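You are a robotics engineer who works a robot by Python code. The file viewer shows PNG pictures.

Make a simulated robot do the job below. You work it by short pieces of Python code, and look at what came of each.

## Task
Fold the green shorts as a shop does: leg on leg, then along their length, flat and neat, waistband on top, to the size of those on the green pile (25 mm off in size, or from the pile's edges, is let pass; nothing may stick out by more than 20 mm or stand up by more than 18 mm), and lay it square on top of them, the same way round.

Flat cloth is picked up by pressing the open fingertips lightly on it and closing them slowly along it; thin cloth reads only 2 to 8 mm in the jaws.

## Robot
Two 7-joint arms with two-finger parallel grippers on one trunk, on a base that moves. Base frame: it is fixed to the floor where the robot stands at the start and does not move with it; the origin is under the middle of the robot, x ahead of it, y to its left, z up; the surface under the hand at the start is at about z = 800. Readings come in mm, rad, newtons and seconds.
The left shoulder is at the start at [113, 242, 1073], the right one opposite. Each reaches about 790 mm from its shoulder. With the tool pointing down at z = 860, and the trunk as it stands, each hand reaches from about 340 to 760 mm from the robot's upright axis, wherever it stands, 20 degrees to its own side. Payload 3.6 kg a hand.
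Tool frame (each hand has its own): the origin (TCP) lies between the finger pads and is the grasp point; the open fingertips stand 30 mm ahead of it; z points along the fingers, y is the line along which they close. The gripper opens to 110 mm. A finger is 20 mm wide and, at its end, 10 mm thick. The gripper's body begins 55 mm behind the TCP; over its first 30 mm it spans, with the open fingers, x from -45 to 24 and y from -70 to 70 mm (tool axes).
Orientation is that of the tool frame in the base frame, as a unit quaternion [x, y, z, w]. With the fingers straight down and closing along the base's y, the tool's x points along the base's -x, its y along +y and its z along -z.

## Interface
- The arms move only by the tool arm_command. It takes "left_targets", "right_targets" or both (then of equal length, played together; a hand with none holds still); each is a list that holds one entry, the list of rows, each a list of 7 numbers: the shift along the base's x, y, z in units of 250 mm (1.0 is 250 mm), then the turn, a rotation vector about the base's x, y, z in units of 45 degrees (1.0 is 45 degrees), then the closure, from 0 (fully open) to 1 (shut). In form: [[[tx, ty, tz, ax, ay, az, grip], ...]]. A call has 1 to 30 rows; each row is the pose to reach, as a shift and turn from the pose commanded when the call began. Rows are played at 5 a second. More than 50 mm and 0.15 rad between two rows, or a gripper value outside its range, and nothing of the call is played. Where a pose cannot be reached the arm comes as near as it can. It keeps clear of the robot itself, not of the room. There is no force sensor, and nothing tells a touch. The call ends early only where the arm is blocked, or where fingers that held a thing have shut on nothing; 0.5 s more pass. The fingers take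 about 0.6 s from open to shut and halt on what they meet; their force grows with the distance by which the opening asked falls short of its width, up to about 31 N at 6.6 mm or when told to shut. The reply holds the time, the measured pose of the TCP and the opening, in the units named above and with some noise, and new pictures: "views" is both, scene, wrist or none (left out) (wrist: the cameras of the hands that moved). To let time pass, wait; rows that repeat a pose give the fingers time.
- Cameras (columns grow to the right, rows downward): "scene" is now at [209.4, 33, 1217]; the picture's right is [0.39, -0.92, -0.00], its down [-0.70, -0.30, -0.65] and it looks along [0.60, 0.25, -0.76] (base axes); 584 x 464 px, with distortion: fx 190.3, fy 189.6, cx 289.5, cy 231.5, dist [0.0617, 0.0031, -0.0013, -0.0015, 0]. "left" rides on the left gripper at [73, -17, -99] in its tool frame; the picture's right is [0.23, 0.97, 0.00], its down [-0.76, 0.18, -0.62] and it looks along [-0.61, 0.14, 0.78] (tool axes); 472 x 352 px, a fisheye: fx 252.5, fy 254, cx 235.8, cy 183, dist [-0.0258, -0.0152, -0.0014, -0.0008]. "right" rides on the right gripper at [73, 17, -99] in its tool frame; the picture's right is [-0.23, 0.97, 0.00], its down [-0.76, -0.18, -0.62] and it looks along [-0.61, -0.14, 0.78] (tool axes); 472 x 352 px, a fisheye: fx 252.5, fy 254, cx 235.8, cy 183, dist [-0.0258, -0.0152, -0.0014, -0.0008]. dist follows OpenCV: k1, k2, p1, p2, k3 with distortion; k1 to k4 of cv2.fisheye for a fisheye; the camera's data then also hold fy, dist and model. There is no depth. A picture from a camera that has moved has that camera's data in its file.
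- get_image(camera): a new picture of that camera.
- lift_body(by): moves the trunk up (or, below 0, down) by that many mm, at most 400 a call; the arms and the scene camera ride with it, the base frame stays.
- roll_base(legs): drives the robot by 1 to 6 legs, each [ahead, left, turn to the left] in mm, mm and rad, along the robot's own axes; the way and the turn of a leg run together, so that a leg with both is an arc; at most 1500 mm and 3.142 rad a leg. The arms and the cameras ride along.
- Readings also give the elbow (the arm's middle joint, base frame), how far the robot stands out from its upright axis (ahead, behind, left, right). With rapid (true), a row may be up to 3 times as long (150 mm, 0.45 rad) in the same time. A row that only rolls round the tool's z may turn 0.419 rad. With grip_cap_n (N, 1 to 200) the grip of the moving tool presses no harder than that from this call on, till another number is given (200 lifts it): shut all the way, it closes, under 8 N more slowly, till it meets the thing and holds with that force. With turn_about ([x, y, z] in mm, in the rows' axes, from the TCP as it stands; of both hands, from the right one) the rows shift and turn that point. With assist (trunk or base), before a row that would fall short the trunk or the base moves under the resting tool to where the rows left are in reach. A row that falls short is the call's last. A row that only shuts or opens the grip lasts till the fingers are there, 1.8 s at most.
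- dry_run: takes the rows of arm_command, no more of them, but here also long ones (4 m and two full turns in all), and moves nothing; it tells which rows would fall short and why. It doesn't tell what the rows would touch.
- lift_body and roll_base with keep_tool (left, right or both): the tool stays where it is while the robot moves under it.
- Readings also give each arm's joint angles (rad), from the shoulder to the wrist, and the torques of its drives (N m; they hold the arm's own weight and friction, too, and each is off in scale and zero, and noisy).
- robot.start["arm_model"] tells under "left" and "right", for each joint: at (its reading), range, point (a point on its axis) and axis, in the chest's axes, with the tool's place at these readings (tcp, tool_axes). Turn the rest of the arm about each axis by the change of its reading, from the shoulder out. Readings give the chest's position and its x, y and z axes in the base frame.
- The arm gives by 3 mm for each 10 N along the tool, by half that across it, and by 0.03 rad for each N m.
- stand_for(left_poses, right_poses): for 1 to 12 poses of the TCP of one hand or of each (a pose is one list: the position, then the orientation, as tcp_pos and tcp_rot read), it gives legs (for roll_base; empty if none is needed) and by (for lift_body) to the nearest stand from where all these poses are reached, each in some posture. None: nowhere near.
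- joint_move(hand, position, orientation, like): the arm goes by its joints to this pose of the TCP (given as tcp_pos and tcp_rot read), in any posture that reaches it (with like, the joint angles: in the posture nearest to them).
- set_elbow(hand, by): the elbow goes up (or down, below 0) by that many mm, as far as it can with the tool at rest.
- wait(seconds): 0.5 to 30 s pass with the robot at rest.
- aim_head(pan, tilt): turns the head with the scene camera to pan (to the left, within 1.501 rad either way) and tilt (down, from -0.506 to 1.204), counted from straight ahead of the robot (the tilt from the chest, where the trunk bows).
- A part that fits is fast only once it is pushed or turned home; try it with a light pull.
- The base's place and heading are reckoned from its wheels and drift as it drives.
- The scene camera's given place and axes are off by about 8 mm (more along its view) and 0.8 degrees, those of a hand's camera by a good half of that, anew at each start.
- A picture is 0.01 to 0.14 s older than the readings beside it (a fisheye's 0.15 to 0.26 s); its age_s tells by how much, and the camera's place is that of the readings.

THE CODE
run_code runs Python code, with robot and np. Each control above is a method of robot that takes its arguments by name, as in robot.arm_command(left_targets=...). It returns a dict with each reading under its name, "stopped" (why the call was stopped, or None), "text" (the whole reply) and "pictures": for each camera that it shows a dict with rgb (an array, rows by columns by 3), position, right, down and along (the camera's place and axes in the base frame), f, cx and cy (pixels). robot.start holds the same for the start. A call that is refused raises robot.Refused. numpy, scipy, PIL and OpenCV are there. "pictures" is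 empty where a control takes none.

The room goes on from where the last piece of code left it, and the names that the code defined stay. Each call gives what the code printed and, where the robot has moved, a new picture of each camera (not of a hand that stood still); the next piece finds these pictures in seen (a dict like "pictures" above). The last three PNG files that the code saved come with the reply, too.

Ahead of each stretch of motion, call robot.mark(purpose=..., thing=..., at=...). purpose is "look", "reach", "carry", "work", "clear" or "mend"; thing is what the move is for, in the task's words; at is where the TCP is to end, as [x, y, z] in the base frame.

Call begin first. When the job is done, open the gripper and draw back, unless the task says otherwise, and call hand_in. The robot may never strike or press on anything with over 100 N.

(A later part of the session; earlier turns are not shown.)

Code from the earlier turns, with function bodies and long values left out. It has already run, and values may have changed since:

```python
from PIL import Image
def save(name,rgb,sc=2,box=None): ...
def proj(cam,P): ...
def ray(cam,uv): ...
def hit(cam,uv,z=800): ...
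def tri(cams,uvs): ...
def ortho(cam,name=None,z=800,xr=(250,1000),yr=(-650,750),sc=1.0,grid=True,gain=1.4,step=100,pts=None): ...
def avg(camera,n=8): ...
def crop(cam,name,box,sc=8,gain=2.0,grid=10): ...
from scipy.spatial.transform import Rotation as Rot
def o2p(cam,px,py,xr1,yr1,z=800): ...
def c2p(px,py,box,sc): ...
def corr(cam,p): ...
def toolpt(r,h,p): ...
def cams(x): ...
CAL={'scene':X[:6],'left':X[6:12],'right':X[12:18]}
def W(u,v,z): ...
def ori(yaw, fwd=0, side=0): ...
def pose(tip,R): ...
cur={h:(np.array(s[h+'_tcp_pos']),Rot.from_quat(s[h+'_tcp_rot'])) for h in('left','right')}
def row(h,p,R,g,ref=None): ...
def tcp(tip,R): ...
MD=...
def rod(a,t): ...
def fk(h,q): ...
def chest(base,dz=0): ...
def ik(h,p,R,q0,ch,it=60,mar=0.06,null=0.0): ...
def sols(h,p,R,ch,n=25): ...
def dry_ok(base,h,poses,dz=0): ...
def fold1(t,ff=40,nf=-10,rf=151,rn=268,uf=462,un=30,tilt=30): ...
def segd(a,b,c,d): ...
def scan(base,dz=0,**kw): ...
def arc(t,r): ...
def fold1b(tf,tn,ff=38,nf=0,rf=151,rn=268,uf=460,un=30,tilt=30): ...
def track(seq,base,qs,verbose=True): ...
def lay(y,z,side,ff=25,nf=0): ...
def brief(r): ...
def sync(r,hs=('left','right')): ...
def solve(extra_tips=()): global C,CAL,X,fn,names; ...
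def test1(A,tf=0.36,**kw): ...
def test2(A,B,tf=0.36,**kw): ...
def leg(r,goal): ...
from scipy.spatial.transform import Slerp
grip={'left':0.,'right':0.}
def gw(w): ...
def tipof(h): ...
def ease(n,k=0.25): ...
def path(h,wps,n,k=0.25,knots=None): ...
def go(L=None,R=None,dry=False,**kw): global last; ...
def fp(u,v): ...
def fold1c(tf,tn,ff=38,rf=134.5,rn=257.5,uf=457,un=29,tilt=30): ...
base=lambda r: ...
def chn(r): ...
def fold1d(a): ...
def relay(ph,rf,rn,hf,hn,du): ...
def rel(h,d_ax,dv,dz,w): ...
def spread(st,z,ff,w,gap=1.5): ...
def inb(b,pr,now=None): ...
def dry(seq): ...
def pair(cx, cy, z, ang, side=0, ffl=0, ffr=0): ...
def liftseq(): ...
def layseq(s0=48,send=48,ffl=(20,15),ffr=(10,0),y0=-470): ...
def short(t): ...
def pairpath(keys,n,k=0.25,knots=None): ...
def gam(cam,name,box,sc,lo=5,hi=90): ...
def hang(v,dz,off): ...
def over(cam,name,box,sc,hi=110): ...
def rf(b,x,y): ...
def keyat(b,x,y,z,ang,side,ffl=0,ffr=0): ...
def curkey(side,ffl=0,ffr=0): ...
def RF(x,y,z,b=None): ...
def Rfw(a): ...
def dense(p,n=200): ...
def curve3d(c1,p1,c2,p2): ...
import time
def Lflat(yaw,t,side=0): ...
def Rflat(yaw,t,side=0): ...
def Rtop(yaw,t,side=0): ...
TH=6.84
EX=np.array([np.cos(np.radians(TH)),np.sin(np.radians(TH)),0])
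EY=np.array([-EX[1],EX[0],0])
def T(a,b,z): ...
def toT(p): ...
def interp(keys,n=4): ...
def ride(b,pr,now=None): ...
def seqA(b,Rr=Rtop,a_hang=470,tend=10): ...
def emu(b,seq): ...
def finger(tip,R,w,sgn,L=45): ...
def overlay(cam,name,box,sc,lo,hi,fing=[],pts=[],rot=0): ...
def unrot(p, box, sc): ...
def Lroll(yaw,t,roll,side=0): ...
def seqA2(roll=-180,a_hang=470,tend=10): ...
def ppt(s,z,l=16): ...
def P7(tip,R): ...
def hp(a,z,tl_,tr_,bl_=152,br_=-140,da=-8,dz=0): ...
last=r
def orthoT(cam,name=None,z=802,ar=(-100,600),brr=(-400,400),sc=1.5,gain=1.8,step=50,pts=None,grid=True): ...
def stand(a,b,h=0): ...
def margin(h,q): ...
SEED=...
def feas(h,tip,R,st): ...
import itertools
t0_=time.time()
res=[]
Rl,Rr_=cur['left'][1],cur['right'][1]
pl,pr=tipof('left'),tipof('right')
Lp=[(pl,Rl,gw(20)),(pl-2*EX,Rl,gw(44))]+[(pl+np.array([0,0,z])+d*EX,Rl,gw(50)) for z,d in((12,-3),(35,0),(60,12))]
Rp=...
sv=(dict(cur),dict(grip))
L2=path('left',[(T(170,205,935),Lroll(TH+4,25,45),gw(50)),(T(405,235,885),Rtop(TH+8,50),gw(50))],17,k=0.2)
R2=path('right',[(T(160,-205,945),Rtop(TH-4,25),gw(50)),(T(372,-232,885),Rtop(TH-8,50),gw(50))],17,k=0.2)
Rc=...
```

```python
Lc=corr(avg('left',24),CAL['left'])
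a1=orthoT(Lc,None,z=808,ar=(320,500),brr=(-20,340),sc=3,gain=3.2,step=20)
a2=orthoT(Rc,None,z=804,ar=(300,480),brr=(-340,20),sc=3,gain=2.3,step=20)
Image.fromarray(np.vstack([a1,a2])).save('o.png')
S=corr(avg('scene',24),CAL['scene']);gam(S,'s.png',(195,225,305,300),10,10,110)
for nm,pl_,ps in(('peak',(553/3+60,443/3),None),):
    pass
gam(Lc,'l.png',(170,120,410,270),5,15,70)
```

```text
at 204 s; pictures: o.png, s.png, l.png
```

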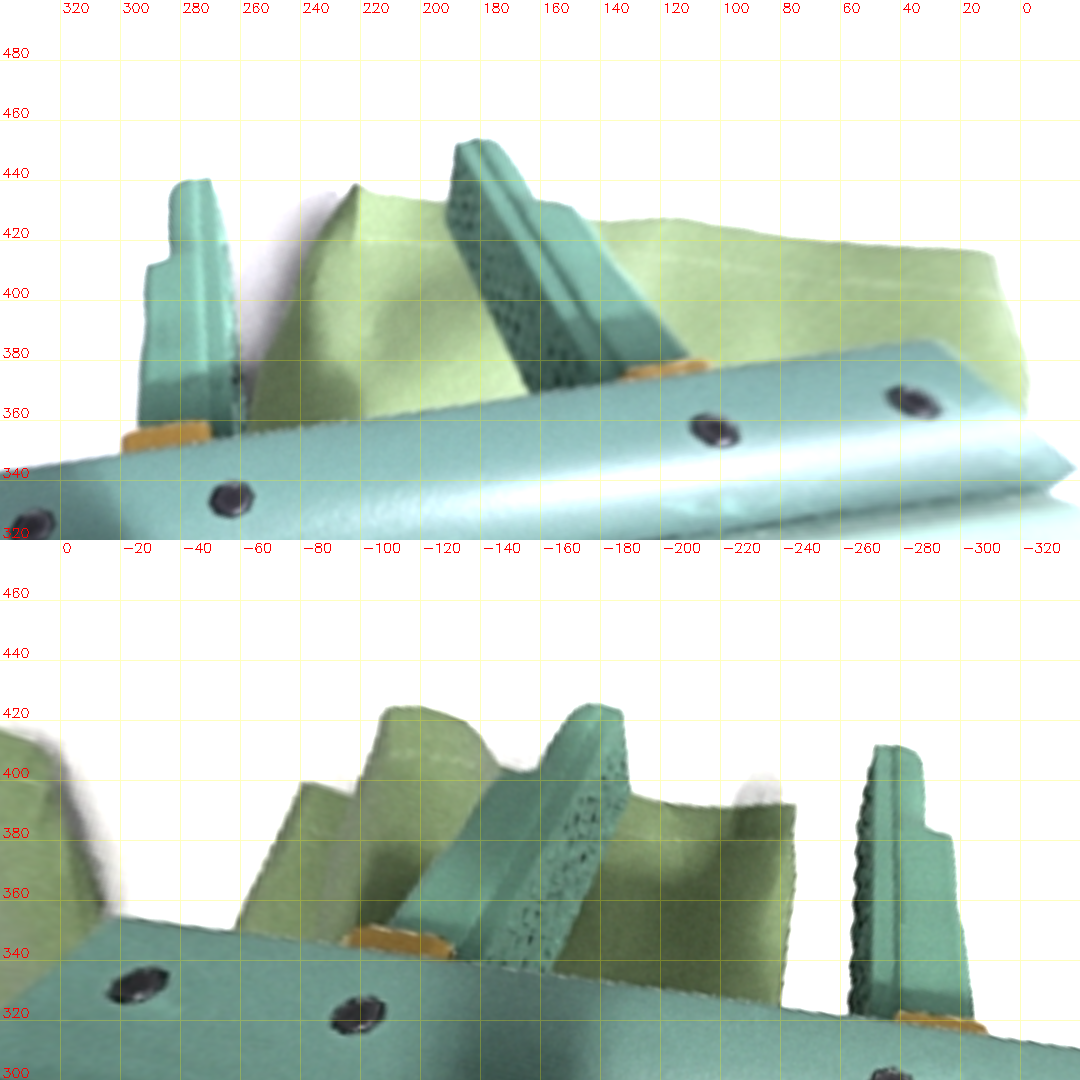

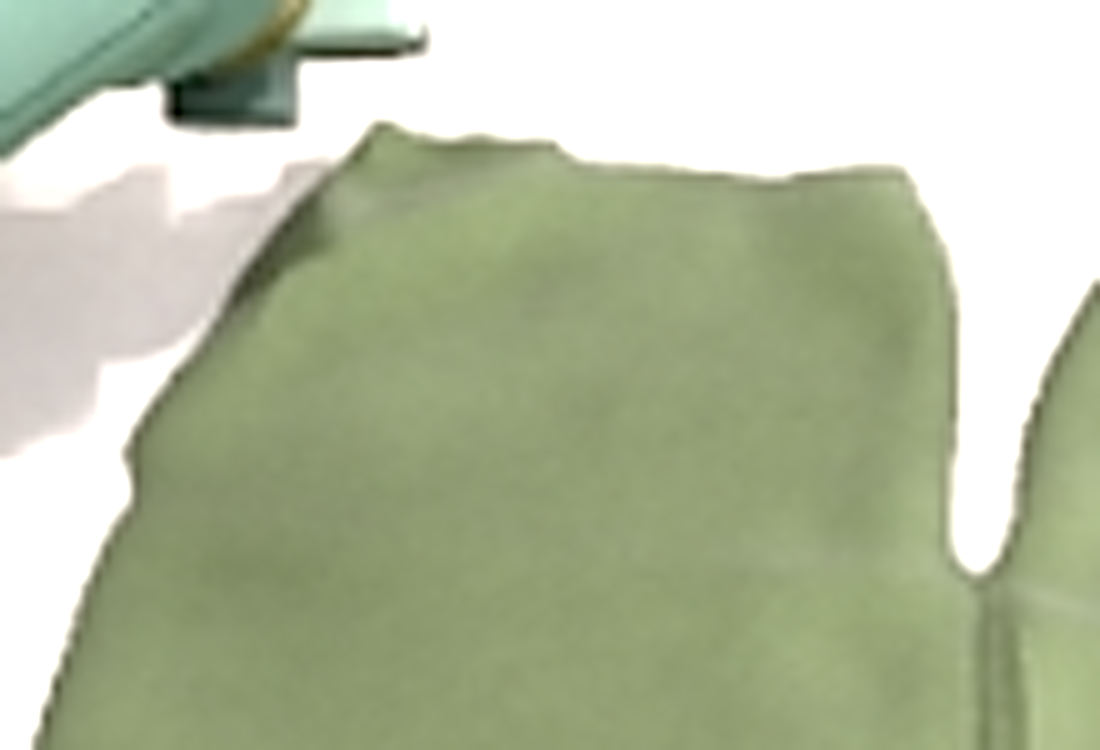

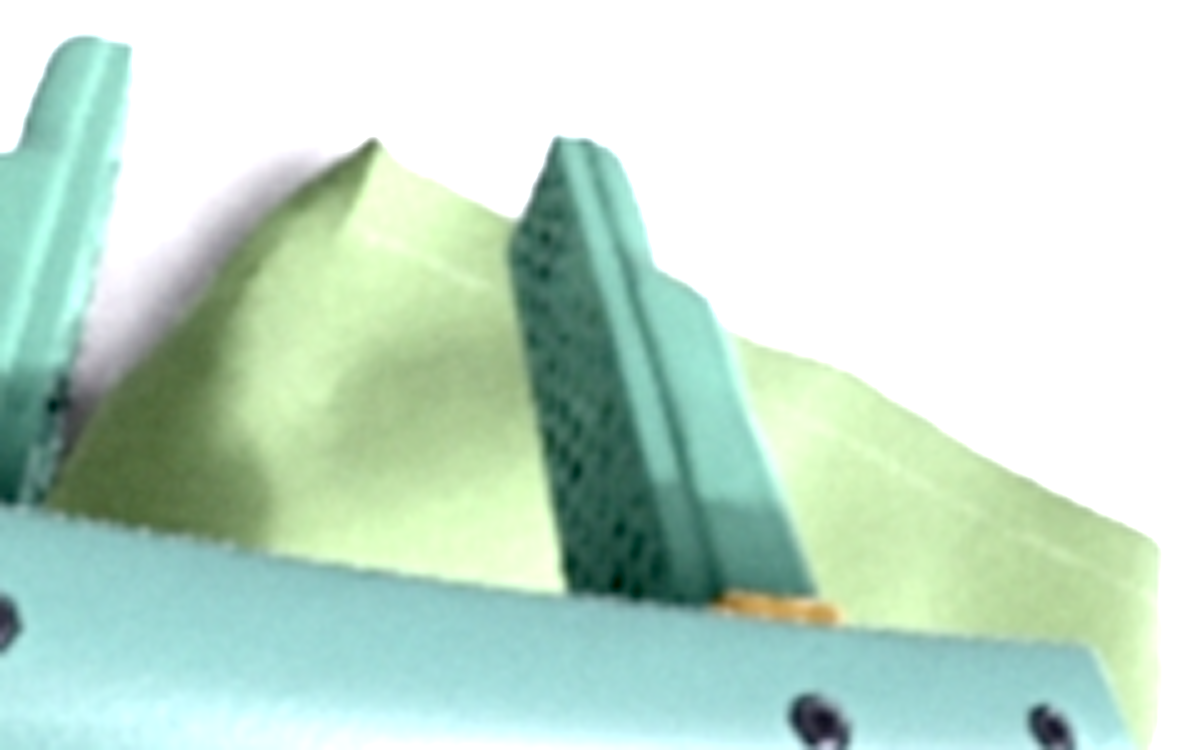

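```python
def cpt(a,b,z,yaw,t):   # tip for a tilted tool whose lowest fingertip edge is at (a,b,z)
    y=np.radians(TH+yaw);c=10*np.cos(np.radians(t))
    return T(a,b,z)+np.array([c*np.cos(y),c*np.sin(y),10*np.sin(np.radians(t))])
RL=Rtop(TH-3,50);RR=Rtop(TH-8,50)
Lp=path('left',[(cpt(413,190,830,-3,50),RL,gw(42)),(cpt(415,187,802,-3,50),RL,gw(42))],8,knots=[0.55,1])
Rp=path('right',[(cpt(377,-231,828,-8,50),RR,gw(4)),(cpt(379,-231,798.5,-8,50),RR,gw(0))],8,knots=[0.55,1])
chk=go(Lp+[(cpt(410,215,900,-3,50),RL,1),(cpt(412,160,815,-3,50),Rtop(TH,45,30),1)],Rp+[(cpt(418,-305,798,-8,50),RR,1),(cpt(410,-60,798,8,50),Rtop(TH+8,50),1)],dry=True)
if go(Lp,Rp,dry=True):
    robot.mark(purpose='reach',thing='green shorts: hem corners, to smooth the legs',at=tcp(*Rp[-1][:2]).round().tolist())
    r=go(Lp,Rp)
```

```text
left max step 109 mm 0.535 rad
right max step 241 mm 0.279 rad
every row is in reach
left max step 20 mm 0.053 rad
right max step 14 mm 0.000 rad
every row is in reach
left err [ 0.5 -0.8  4.6] rot err [-0.    -0.013  0.001] w 42.2 tau [13.59, 0.46, 1.76, 2.23, 0.81, -0.58, -0.04]
right err [-0.1 -0.3  0.5] rot err [-0.001  0.004 -0.   ] w 0.0 tau [16.5, -1.15, 5.45, -0.49, -0.3, -0.32, 0.05]
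stopped: None t 206.4 chest [7.3, 169.2, 1079.5]
at 206 s; pictures: scene, right, left
```

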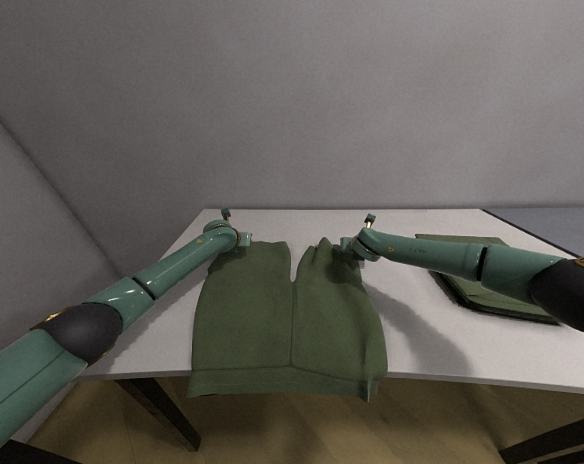

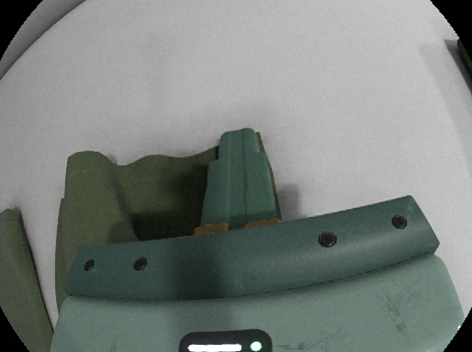

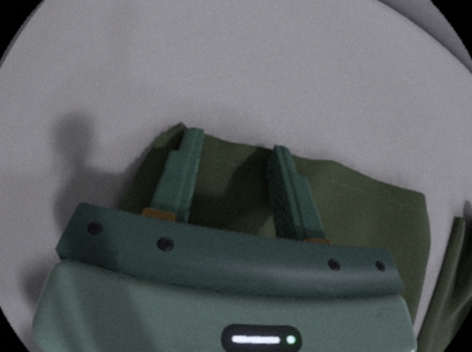

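```python
Lp=[(cpt(415,187,804,-3,50),RL,gw(w)) for w in(42,37,32,27,22,17,12,6)]+[(cpt(415,187,805.5,-3,50),RL,1.0)]*2
RL2=Rtop(TH-3,52,22)
for t in ease(6): Lp.append((cpt(415,187,805.5,-3,50)*(1-t)+t*T(412,186,908),Slerp([0,1],Rot.concatenate([RL,RL2]))(min(t,1)),1.0))
Rp=[(cpt(379,-231,796.3,-8,50),RR,1.0)]*2
for t in ease(12): Rp.append((cpt(379+38*t**1.3,-231-72*t,796.3,-8,50),RR,1.0))
Rp+=[Rp[-1]]*2
if go(Lp,Rp,dry=True):
    robot.mark(purpose='mend',thing='green shorts: stroke the right leg flat, lift the tucked left hem corner out',at=tcp(*Rp[-1][:2]).round().tolist())
    r=go(Lp,Rp)
    S=corr(avg('scene',8),CAL['scene']);orthoT(S,'o.png',z=805,ar=(-100,550),brr=(-400,400),sc=1.5)
    Lc=corr(avg('left',12),CAL['left']);gam(Lc,'l.png',(60,60,420,300),3,3,100)
```

```text
left max step 19 mm 0.078 rad
right max step 9 mm 0.000 rad
every row is in reach
left err [ 0.6  0.7 -0.4] rot err [-0.005  0.     0.002] w 2.3 tau [24.14, -0.48, 4.95, 4.24, -0.9, 0.09, -0.1]
right err [0.8 0.9 2. ] rot err [-0.004  0.002  0.001] w 0.0 tau [15.04, 0.16, 3.76, -1.23, -0.14, -0.09, 0.07]
stopped: None t 210.7 chest [7.3, 170.0, 1080.5]
at 211 s; pictures: scene, right, left, o.png, l.png
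```

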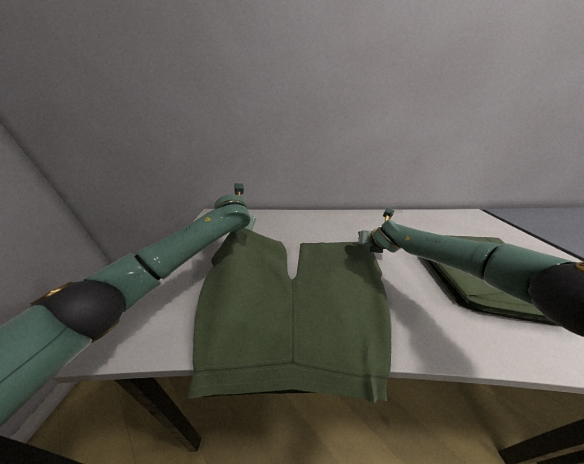

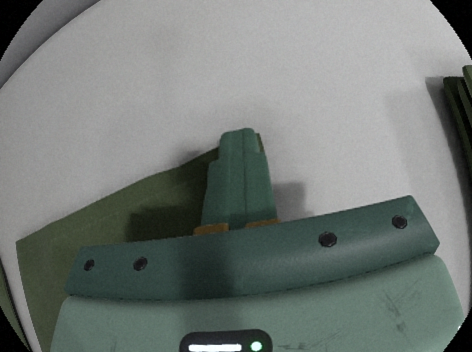

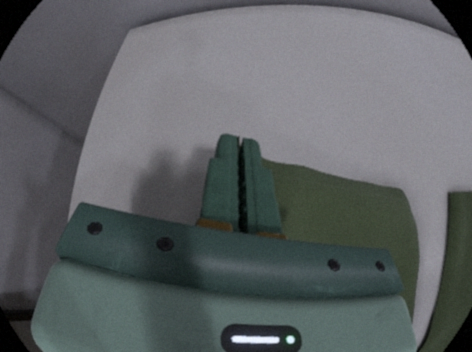

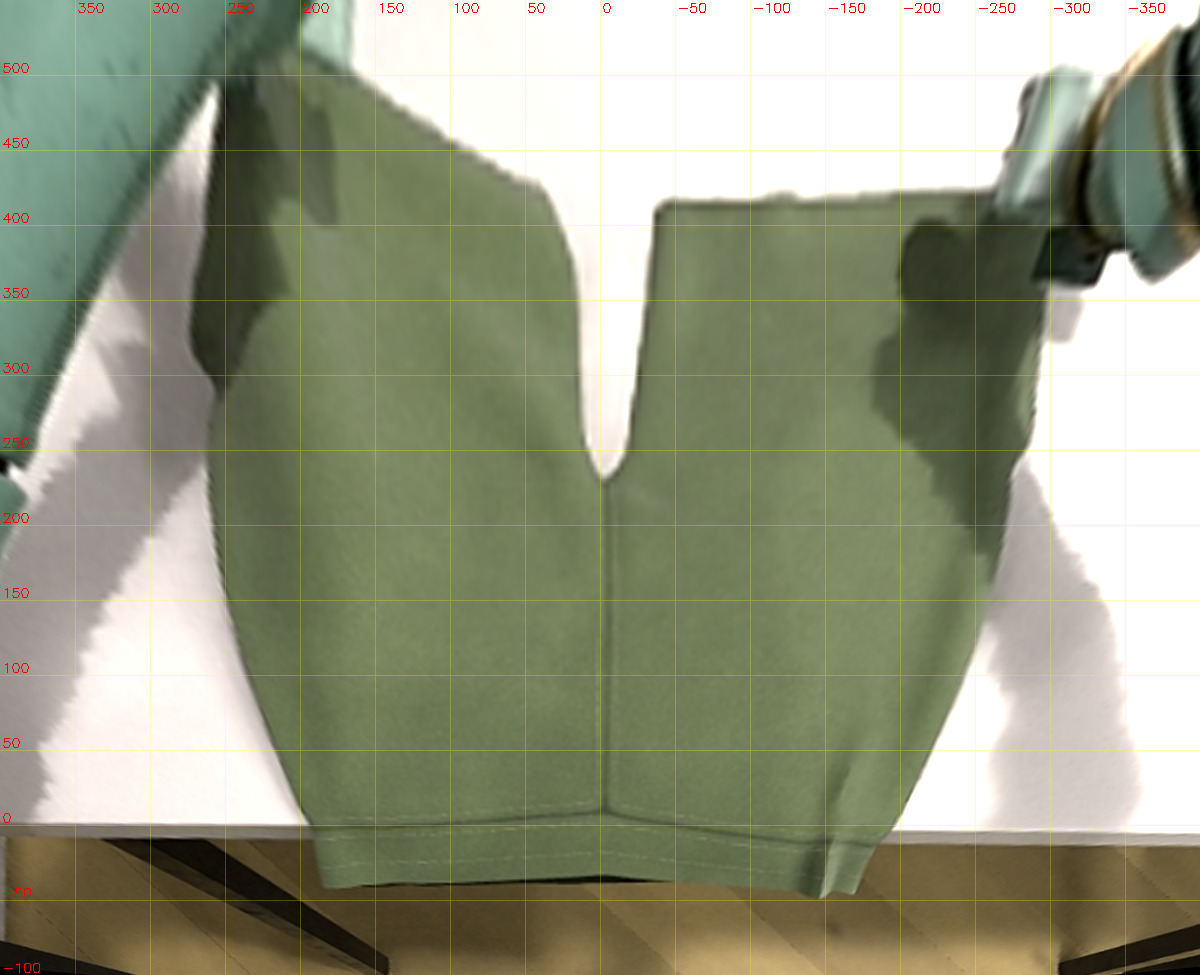

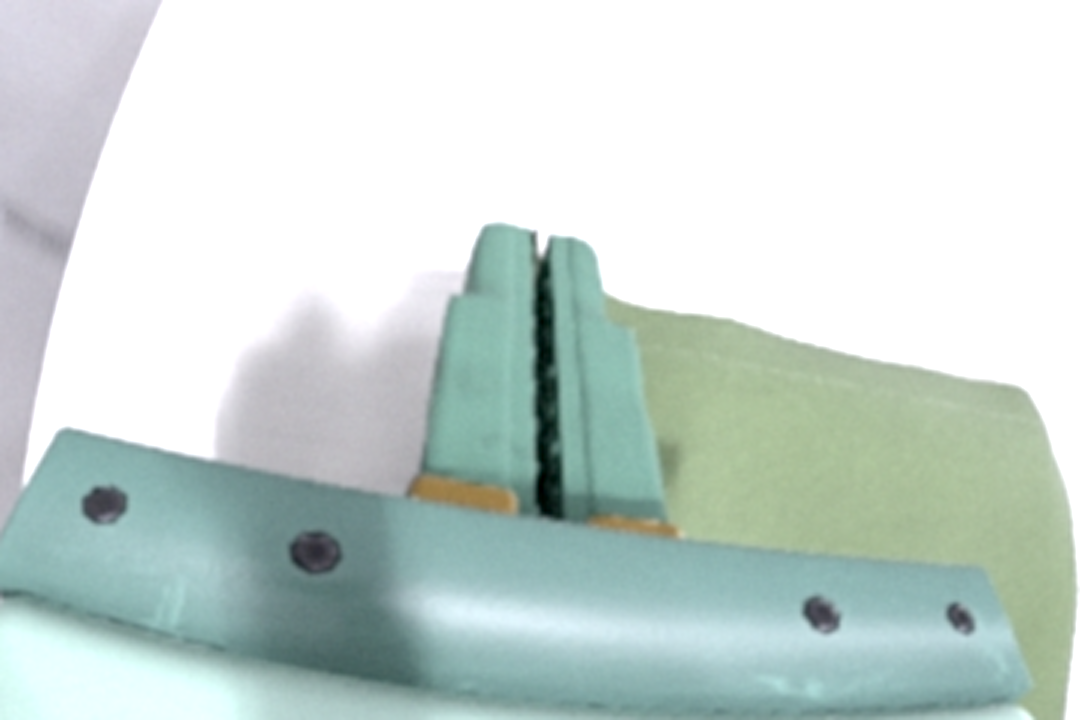

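```python
Rp=path('right',[(tipof('right')+np.array([-3,3,35]),RR,1.0),(T(300,-130,905),Rtop(TH+42,62),gw(70))],12,knots=[0.25,1])
if go(None,Rp,dry=True):
    robot.mark(purpose='clear',thing='green shorts: lift off the right leg, see the hanging left corner on the way back',at=tcp(*Rp[-1][:2]).round().tolist())
    r=go(None,Rp)
    Rc=corr(avg('right',10),CAL['right']);uv=proj(Rc,np.array([T(412,186,870)]))[0];print(uv)
    x0=int(np.clip(uv[0]-90,0,292));y0=int(np.clip(uv[1]-60,0,222));bx=(x0,y0,x0+180,y0+130);gam(Rc,'r.png',bx,6,5,140)
```

```text
right max step 39 mm 0.121 rad
every row is in reach
right err [ 0.9  0.2 -0.3] rot err [-0.001  0.002  0.001] w 70.1 tau [13.79, -1.5, 7.3, -0.56, -0.03, -0.78, 0.07]
stopped: None t 214.2 chest [8.7, 169.9, 1079.1]
[125.824  28.345]
at 214 s; pictures: scene, right, r.png
```

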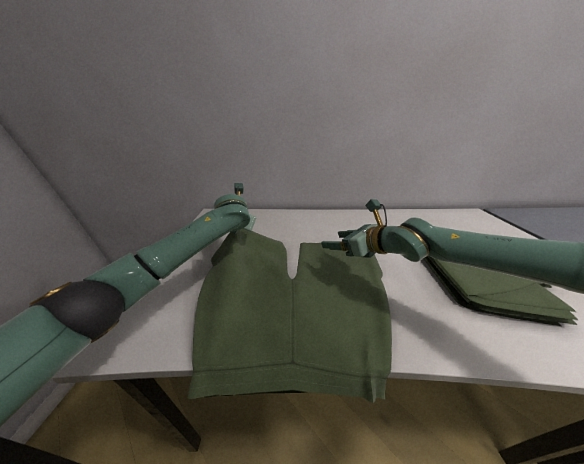

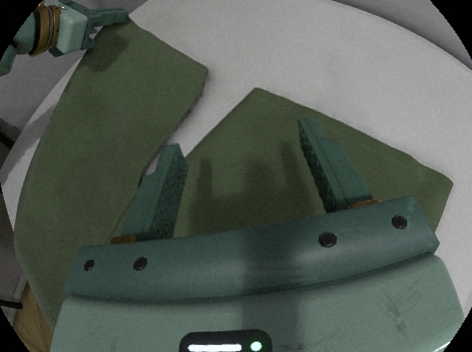

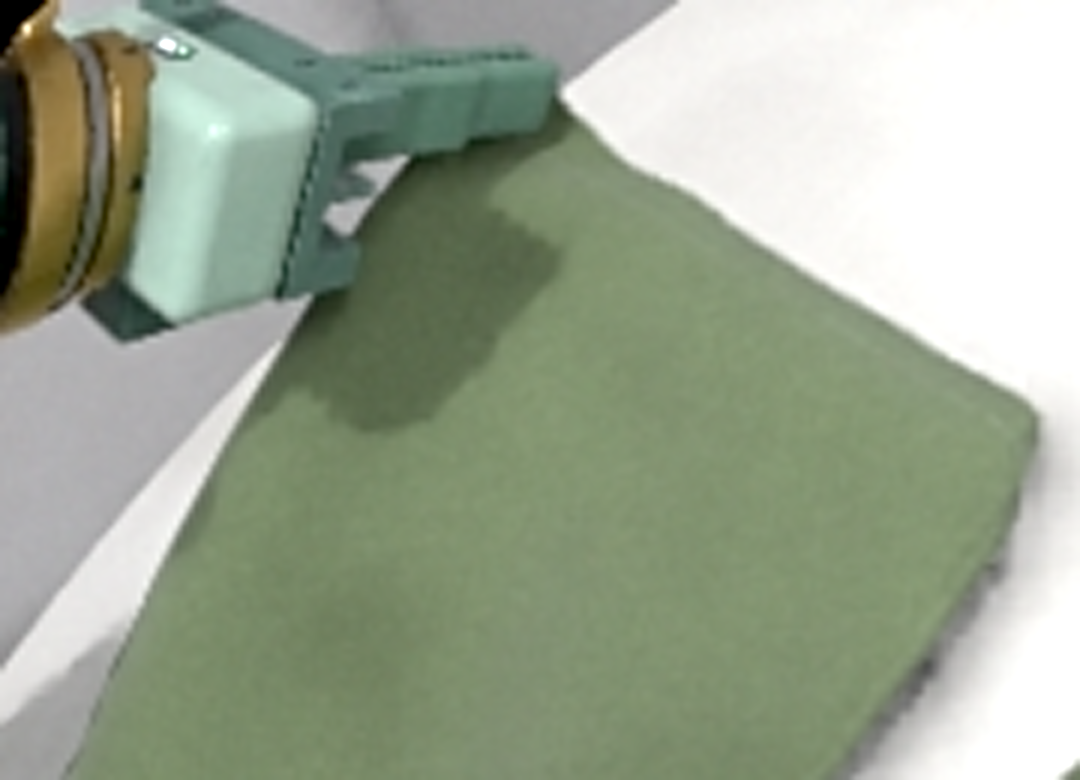

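```python
RL3=Rtop(TH-3,52,28)
Lp=path('left',[(T(417,224,903),RL3,1.0),(T(419,220,872),RL3,1.0),(T(420,190,838),RL3,1.0),(T(420,166,820),Rtop(TH-3,50,15),1.0)],14)
if go(Lp,None,dry=True):
    robot.mark(purpose='mend',thing='green shorts: lay the left hem corner outward',at=tcp(*Lp[-1][:2]).round().tolist())
    r=go(Lp,None)
    S=corr(avg('scene',8),CAL['scene']);orthoT(S,'o.png',z=805,ar=(150,550),brr=(-100,400),sc=2)
    Lc=corr(avg('left',12),CAL['left']);gam(Lc,'l.png',(20,60,440,300),2.5,3,100);Rc=corr(avg('right',10),CAL['right']);gam(Rc,'r.png',(40,0,260,160),5,5,140)
```

```text
left max step 18 mm 0.080 rad
every row is in reach
left err [ 1.  -0.1 -0.7] rot err [-0.003 -0.     0.001] w 2.3 tau [22.64, 0.05, 4.3, 5.08, -0.55, 0.13, 0.05]
stopped: None t 217.9 chest [8.7, 169.9, 1079.1]
at 218 s; pictures: scene, left, o.png, l.png, r.png
```

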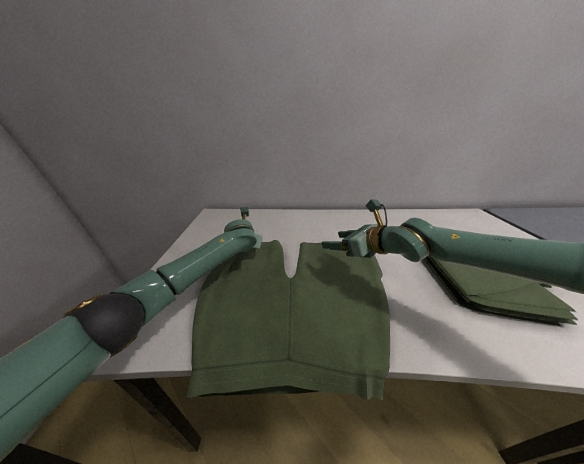

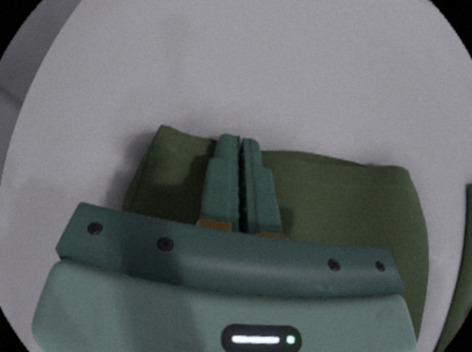

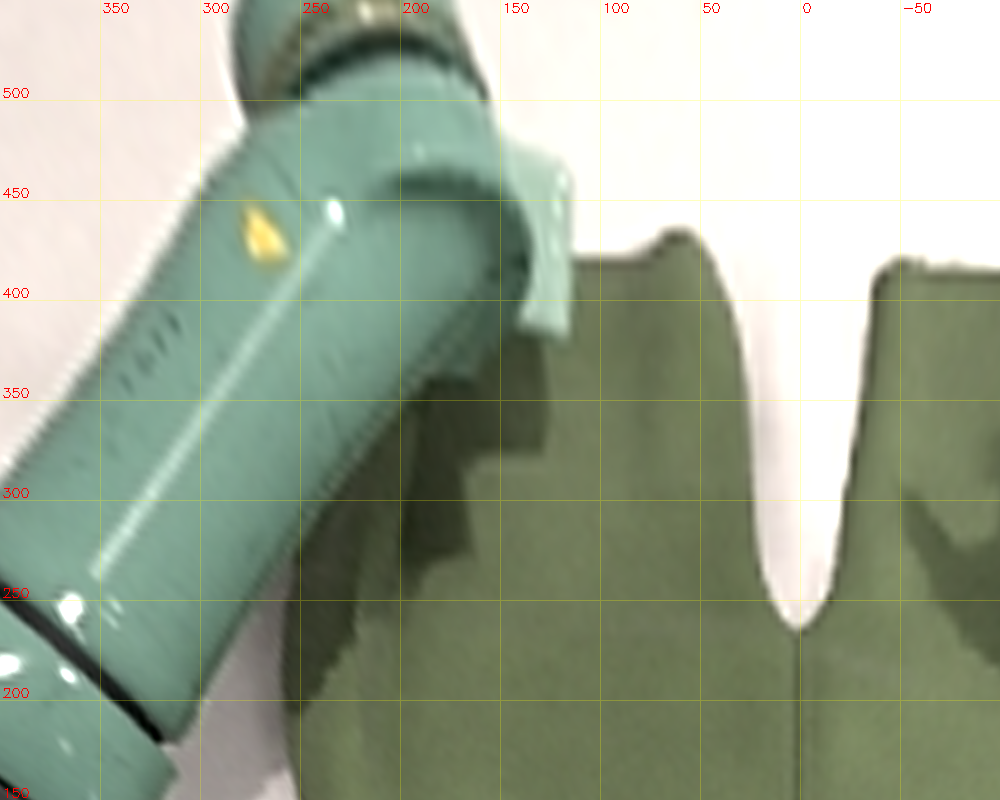

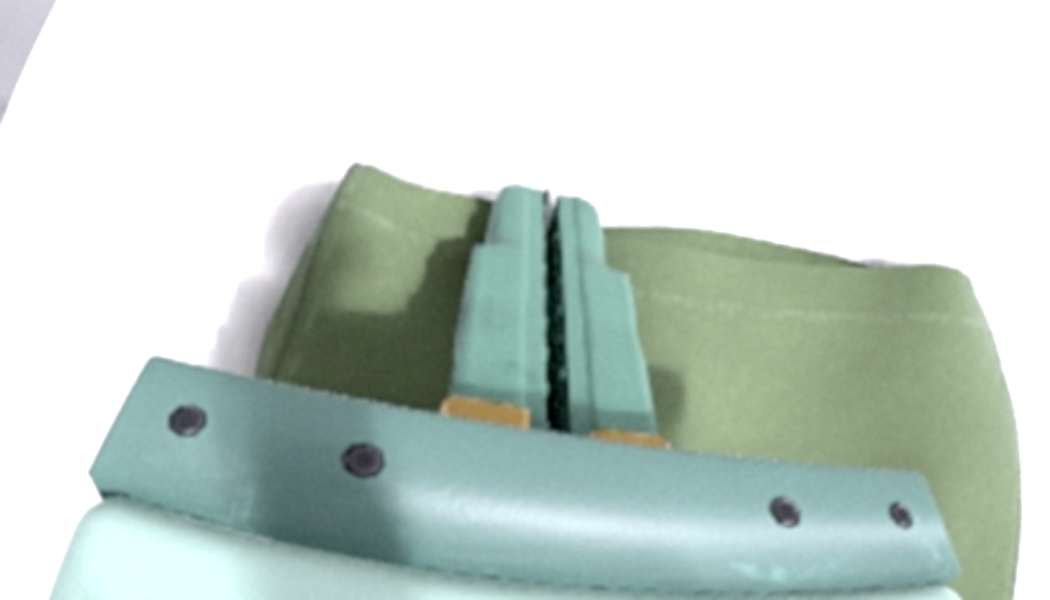

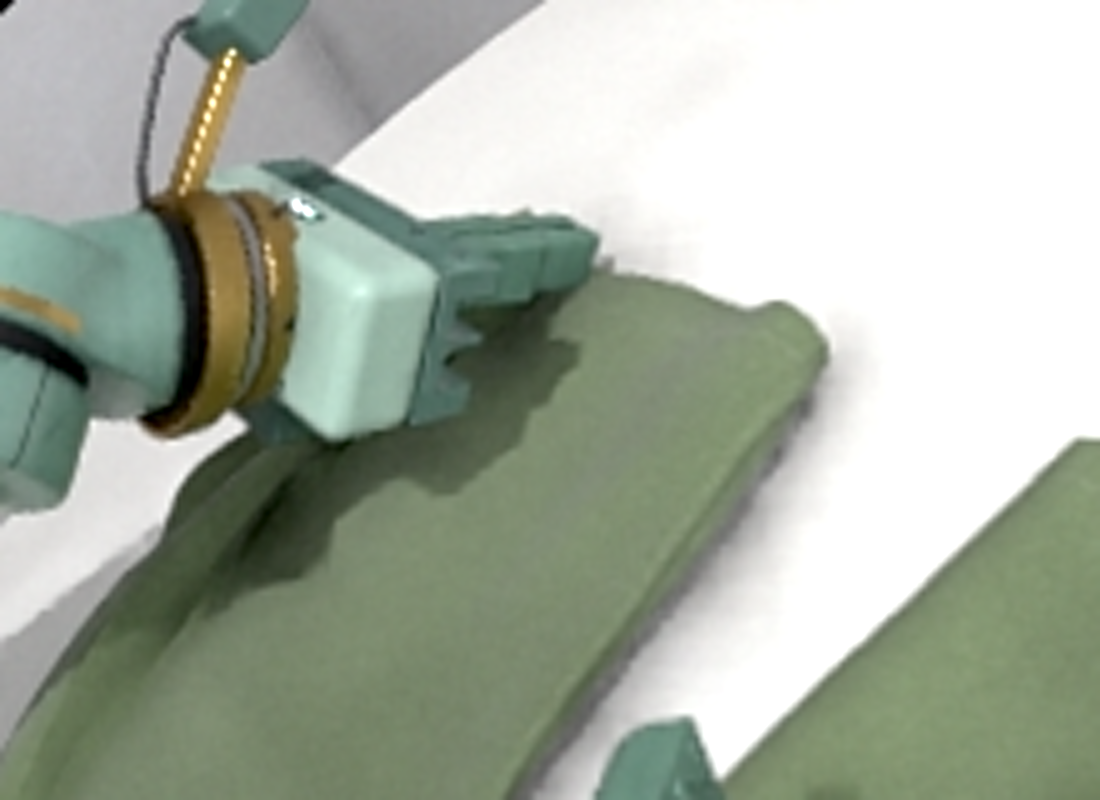

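```python
def foldkeys(tf=45,yend=-15,tn=-5,b0f=200,b0n=152,an=14,af=408):
    F=[(T(af-8,b0f,880),Rtop(TH,tf-5)),(T(af,b0f,812),Rtop(TH,tf-5)),(T(af,150,960),Rtop(TH,tf)),(T(af,0,1035),Rtop(TH+yend*.3,tf+8)),(T(af,-165,965),Rtop(TH+yend*.7,tf+8)),(T(af,-230,822),Rtop(TH+yend,tf+5))]
    N=[(T(an,b0n,870),Rtop(TH,tn)),(T(an,b0n,800),Rtop(TH,tn)),(T(an,100,895),Rtop(TH,tn)),(T(an,0,935),Rtop(TH,tn)),(T(an,-92,895),Rtop(TH,tn)),(T(an,-130,812),Rtop(TH,tn))]
    return [[f,n] for f,n in zip(F,N)]
def emufold(st,**kw):
    s0=[ride(st,(tipof(h)+np.array([0,0,60]),cur[h][1])) for h in('left','right')]
    K=foldkeys(**kw);return short(emu(st,interp([s0,K[0]],3)+interp(K,2)))
for a,b,h in((-250,150,-27),(-270,150,-27),(-290,150,-27),(-270,120,-20),(-290,120,-20),(-270,180,-34),(-290,180,-34)):
    print(a,b,h,emufold(stand(a,b,h),yend=-20))
```

```text
-250 150 -27 [('l', 'row 13 ', 'the arm would meet the', '10.0'), ('r', 'row 3, 4, 5, 6, 7, 8, 9, 10, 11, 12, 13 ', 'the arm would meet the', '27.0')]
-270 150 -27 []
-290 150 -27 []
-270 120 -20 []
-290 120 -20 []
-270 180 -34 []
-290 180 -34 []
at 218 s; pictures: scene
```

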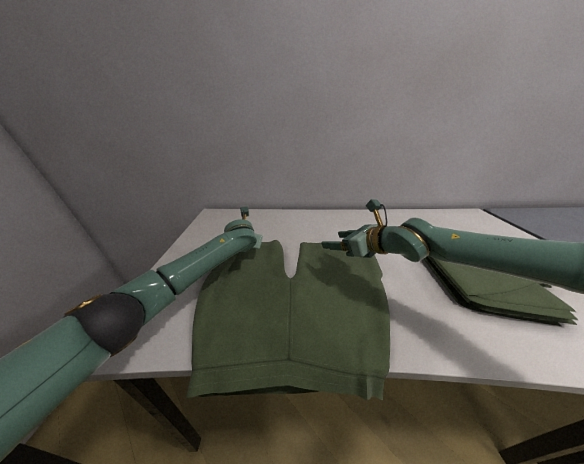

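```python
for a,b,h,ye in((-287,135,-23,-10),(-287,135,-23,0),(-287,115,-23,-10),(-287,155,-23,-15),(-275,135,-23,-15),(-302,135,-23,-15),(-287,100,-20,-5)):
    print(a,b,h,ye,emufold(stand(a,b,h),yend=ye,b0n=158))
```

```text
-287 135 -23 -10 [('l', 'row 13 ', 'joint 2 at its end (1 ', '37.0')]
-287 135 -23 0 [('l', 'row 12, 13 ', 'joint 2 at its end (1 ', '9.0')]
-287 115 -23 -10 []
-287 155 -23 -15 [('l', 'row 13 ', 'joint 2 at its end (1 ', '53.0')]
-275 135 -23 -15 []
-302 135 -23 -15 [('l', 'row 13 ', 'joint 2 at its end (1 ', '30.0')]
-287 100 -20 -5 [('l', 'row 13 ', 'joint 2 at its end (1 ', '30.0')]
at 218 s; pictures: scene
```

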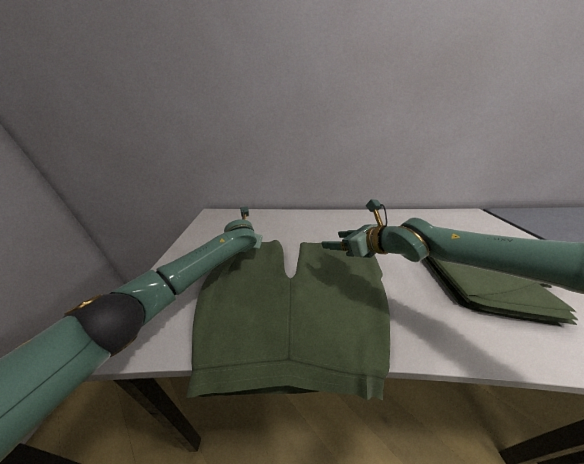

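```python
D2=stand(-280,118,-24);print(emufold(D2,yend=-12,b0n=160))
pl=tipof('left');Rl=cur['left'][1]
preL=inb(D2,(T(385,225,885),Rtop(TH+5,40)));preR=inb(D2,(T(25,165,885),Rtop(TH+5,-5)))
Lp=[(pl+np.array([0,3,0]),Rl,gw(18)),(pl+np.array([0,6,2]),Rl,gw(36))]
sv=(dict(cur),dict(grip));cur['left']=(tcp(*Lp[-1][:2]),Rl);grip['left']=Lp[-1][2]
Lp+=path('left',[(pl+np.array([-14,8,50]),Rl,gw(48)),(preL[0],preL[1],gw(60))],16,knots=[0.25,1])
cur.update(sv[0]);grip.update(sv[1])
Rp=path('right',[(T(100,-20,915),Rtop(TH+36,30),gw(64)),(preR[0],preR[1],gw(60))],18)
if go(Lp,Rp,dry=True):
    robot.mark(purpose='reach',thing='green shorts: the left leg\'s hem and waist corners, for leg on leg',at=tcp(T(385,225,885),Rtop(TH+5,40)).round().tolist())
    r=go(Lp,Rp)
    if not r['stopped']:
        r=robot.roll_base(legs=leg(last,D2));last=r;sync(r);NOW=base(r);brief(r);print(toT(np.r_[NOW[:2],0]),NOW[2]-TH,toT(tipof('left')),toT(tipof('right')))
    S=corr(avg('scene',8),CAL['scene']);orthoT(S,'o.png',z=803,ar=(-100,550),brr=(-400,400),sc=1.5)
    Lc=corr(avg('left',12),CAL['left']);Rc=corr(avg('right',10),CAL['right'])
    orthoT(Lc,'l.png',z=806,ar=(260,500),brr=(0,360),sc=3,gain=3,step=20);orthoT(Rc,'r.png',z=802,ar=(-70,160),brr=(0,300),sc=3.5,gain=2.5,step=20)
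```

```text
[]
left max step 45 mm 0.068 rad
right max step 43 mm 0.084 rad
every row is in reach
left err [ 0.4  0.4 -0.3] rot err [-0.003 -0.006  0.002] w 60.6 tau [13.74, 6.53, 4.92, 2.82, -0.56, -0.42, 0.04]
right err [ 0.9  0.8 -0.3] rot err [-0.002 -0.004  0.004] w 61.2 tau [8.74, 2.17, 6.62, -1.57, 0.14, -0.16, 0.11]
stopped: None t 222.1 chest [8.2, 169.7, 1079.7]
stopped: None t 224.0 base [13.2, 282.7, -0.314] chest [102.4, 252.0, 1080.1]
left [641.6, 452.9, 908.1] [0.935, 0.091, 0.341, -0.031] w 60.6 q [0.904, 0.934, -0.503, 2.18, 1.384, -2.283, -1.171] tau [12.75, 7.48, 5.39, 3.38, -0.77, -0.22, -0.11]
right [311.6, 359.9, 914.6] [0.994, 0.098, -0.042, 0.006] w 61.2 q [2.094, -0.41, -1.613, 1.662, -1.773, 1.696, 1.009] tau [8.69, 1.71, 6.21, -1.71, 0.09, -0.2, 0.02]
[-279.901  116.867    0.   ] -24.83087476710785 [383.557 212.333 885.136] [ 23.044 157.673 884.708]
at 224 s; pictures: scene, right, left, o.png, l.png, r.png
```

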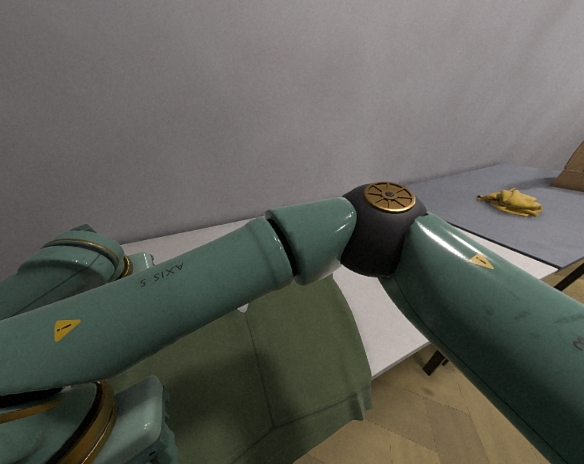

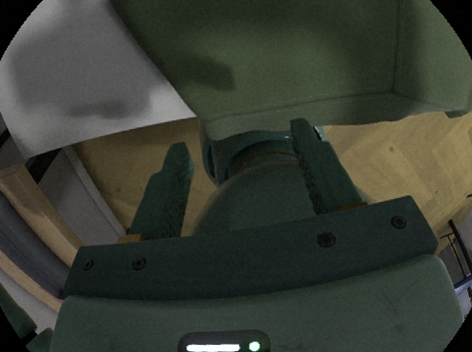

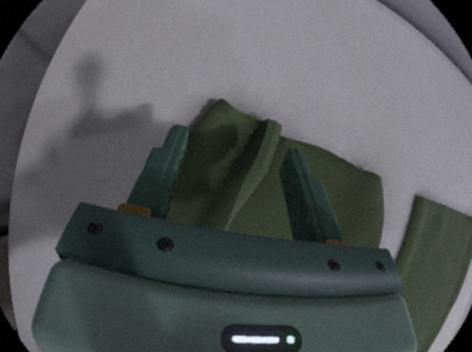

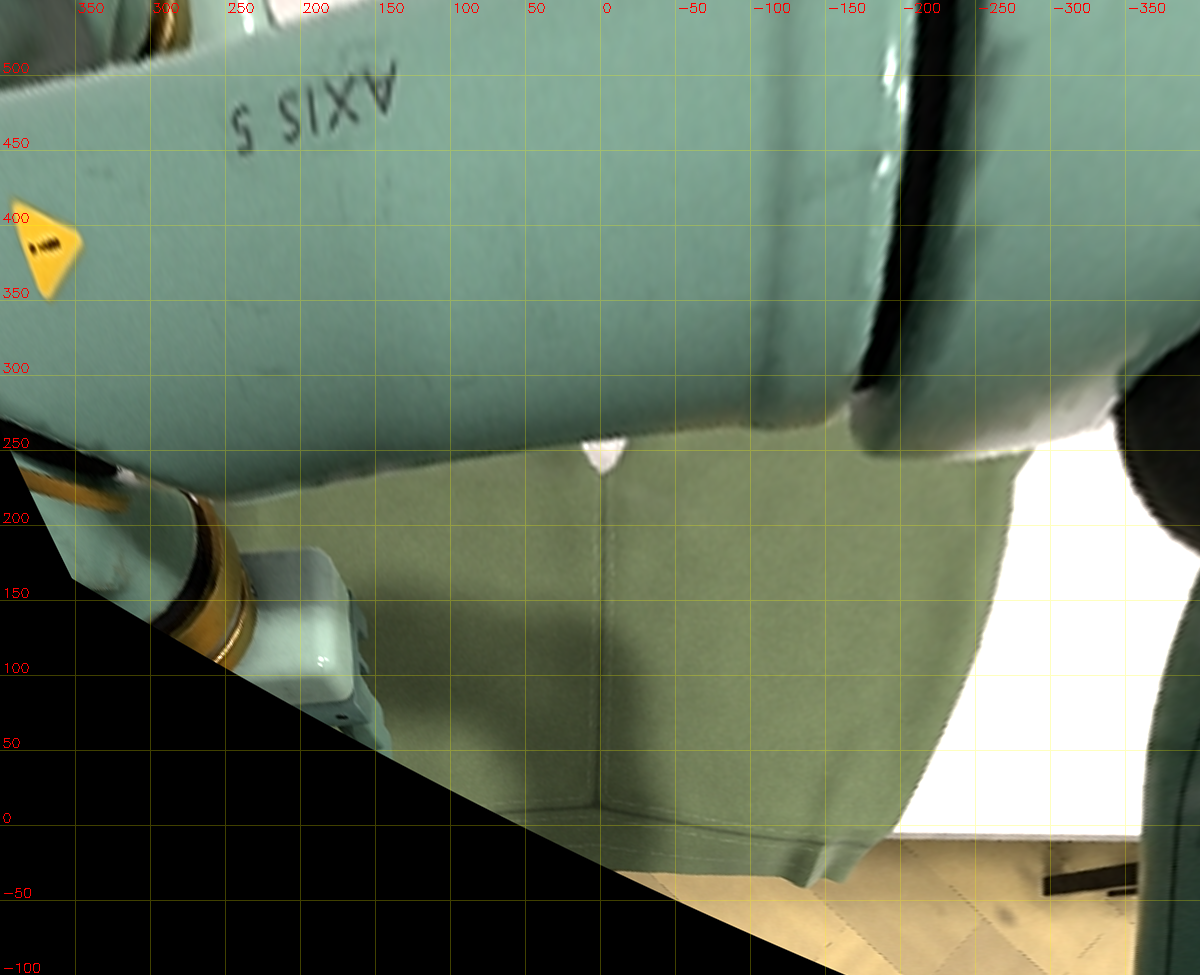

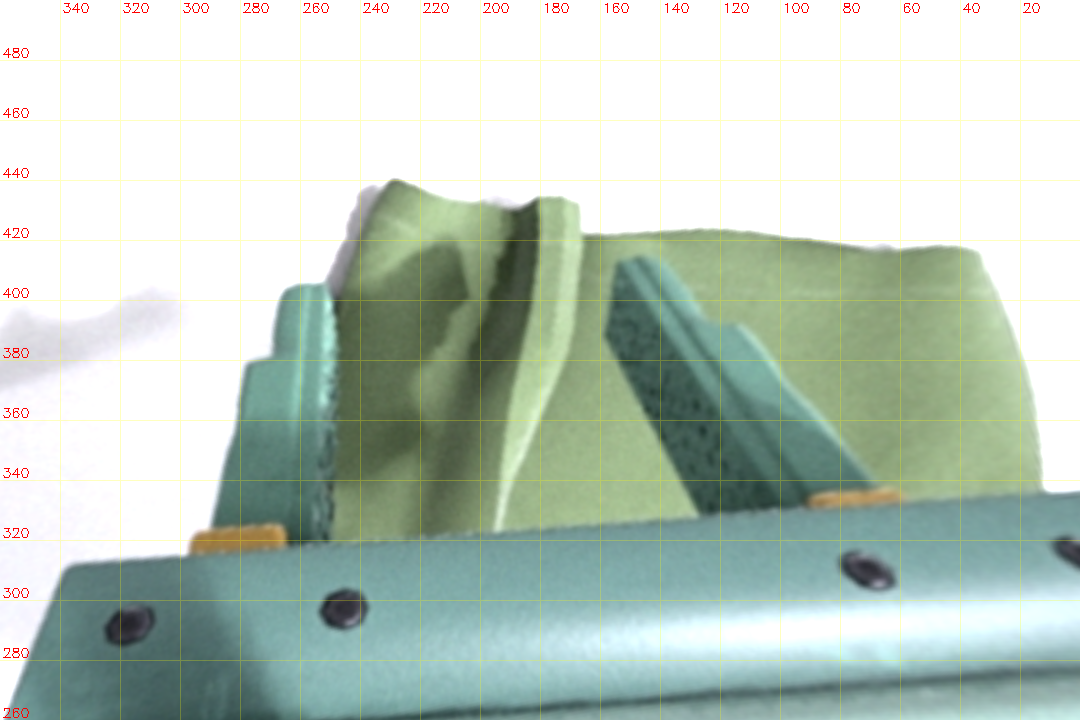

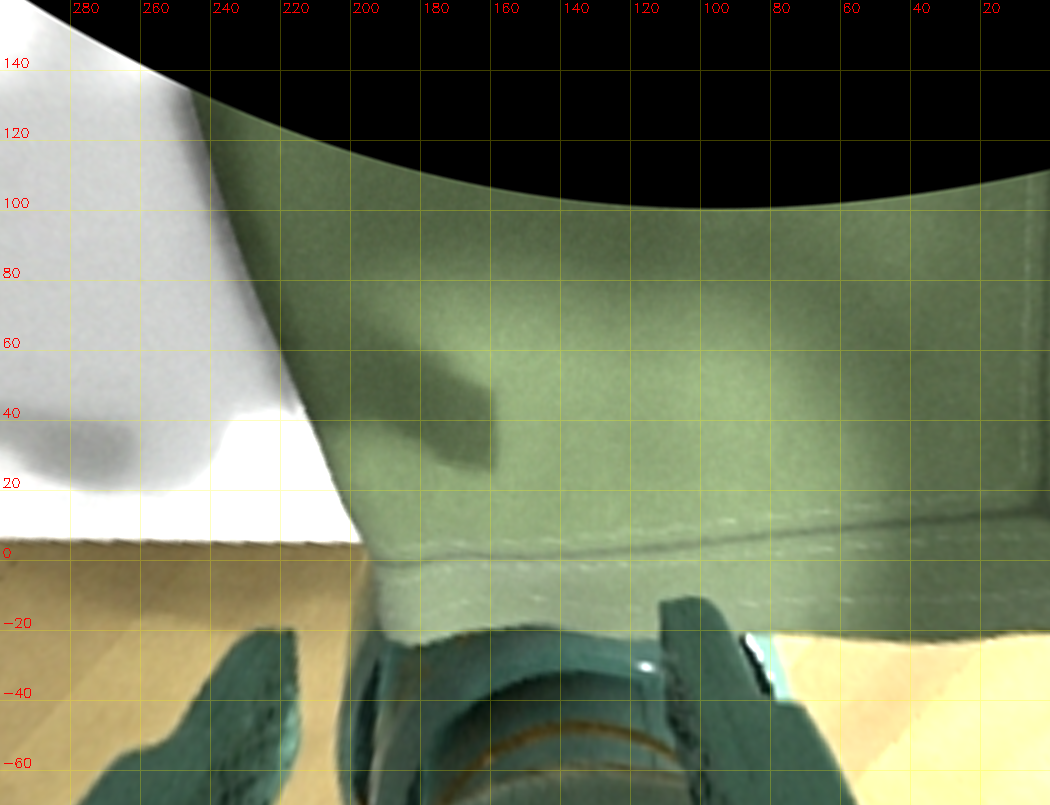

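```python
RL=Rtop(TH+5,40);RN=Rtop(TH+6,-4)
Lp=path('left',[(cpt(421,228,832,5,40),RL,gw(4)),(cpt(423,228,804.5,5,40),RL,1.0)],8,knots=[0.55,1])
Rp=path('right',[(T(17,170,830),RN,gw(46)),(T(17,170,800.5),RN,gw(46))],8,knots=[0.55,1])
if go(Lp,Rp,dry=True):
    robot.mark(purpose='reach',thing='green shorts: the left leg\'s hem and waist corners',at=tcp(*Lp[-1][:2]).round().tolist())
    r=go(Lp,Rp)
```

```text
left max step 21 mm 0.004 rad
right max step 16 mm 0.009 rad
right hand would fall short: row 2, 3, 4, 5, 6, 7, 8 (row 2: joint 2 at its end (1 is at the shoulder); short by 16.0 mm and 0.017 rad; the last pose is in reach with the trunk moved by 50.0 mm; with assist the robot looks for a place from which the rows are in reach)
at 224 s; pictures: scene
```

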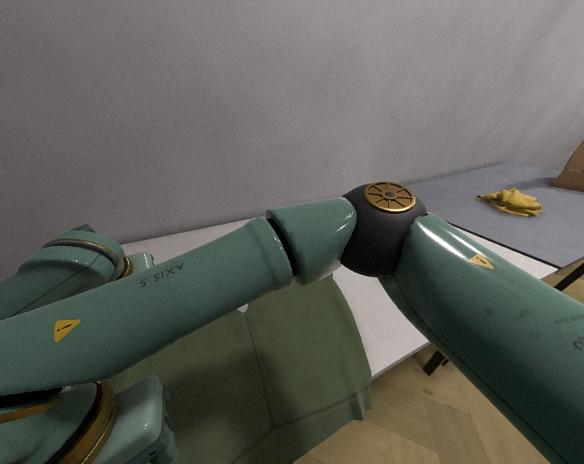

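```python
for yw_,tl_,bb in((6,-4,160),(6,-12,170),(0,-12,170),(0,-20,170),(-8,-15,170),(20,4,170),(20,8,170),(6,0,165),(0,-8,165)):
    Rn=Rtop(TH+yw_,tl_);seq=path('right',[(T(17,bb,830),Rn,gw(46)),(T(17,bb,800.5),Rn,gw(46))],8,knots=[0.55,1])
    t=robot.dry_run(right_targets=[[row('right',tcp(p,R_),R_,g) for p,R_,g in seq]])['text'];print(yw_,tl_,bb,short(t))
```

```text
6 -4 160 []
6 -12 170 [('r', 'row 2, 3, 4, 5, 6, 7, 8 ', 'joint 2 at its end (1 ', '16.0')]
0 -12 170 [('r', 'row 2, 3, 4, 5, 6, 7, 8 ', 'joint 2 at its end (1 ', '16.0')]
0 -20 170 [('r', 'row 2, 3, 4, 5, 6, 7, 8 ', 'joint 2 at its end (1 ', '16.0')]
-8 -15 170 [('r', 'row 2, 3, 4, 5 ', 'joint 2 at its end (1 ', '9.0')]
20 4 170 [('r', 'row 2, 3, 4, 5, 6 ', 'joint 2 at its end (1 ', '9.0')]
20 8 170 [('r', 'row 2, 3, 4, 6, 7, 8 ', 'joint 2 at its end (1 ', '9.0')]
6 0 165 [('r', 'row 3, 4, 5, 6 ', 'joint 2 at its end (1 ', '16.0')]
0 -8 165 [('r', 'row 3, 4, 5, 6 ', 'joint 2 at its end (1 ', '16.0')]
at 224 s; pictures: scene
```

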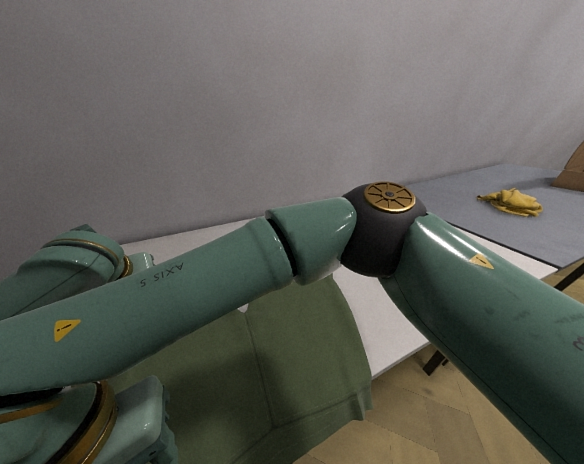

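```python
RN=Rtop(TH+18,3)
Rp=path('right',[(T(18,158,835),Rtop(TH+14,1),gw(46)),(T(18,166,811),RN,gw(46)),(T(18,169,801),RN,gw(46))],8,knots=[0.45,0.75,1])
if go(Lp,Rp,dry=True):
    robot.mark(purpose='reach',thing='green shorts: the left leg\'s hem and waist corners',at=tcp(*Lp[-1][:2]).round().tolist())
    r=go(Lp,Rp);print(r['right_joint angles'])
```

```text
left max step 21 mm 0.004 rad
right max step 16 mm 0.066 rad
every row is in reach
left err [-0.3  0.4  1.9] rot err [-0.001 -0.004 -0.004] w 0.0 tau [10.0, 8.05, 3.91, 3.51, 0.03, -0.07, -0.04]
right err [-0.  -0.7  0.3] rot err [ 0.003 -0.002  0.   ] w 46.2 tau [8.77, -7.04, 5.59, 1.42, 0.14, -0.25, 0.08]
stopped: None t 225.9 chest [102.4, 251.8, 1080.0]
[1.428, -0.412, -1.569, 1.752, -2.763, 2.229, 0.572]
at 226 s; pictures: scene, right, left
```

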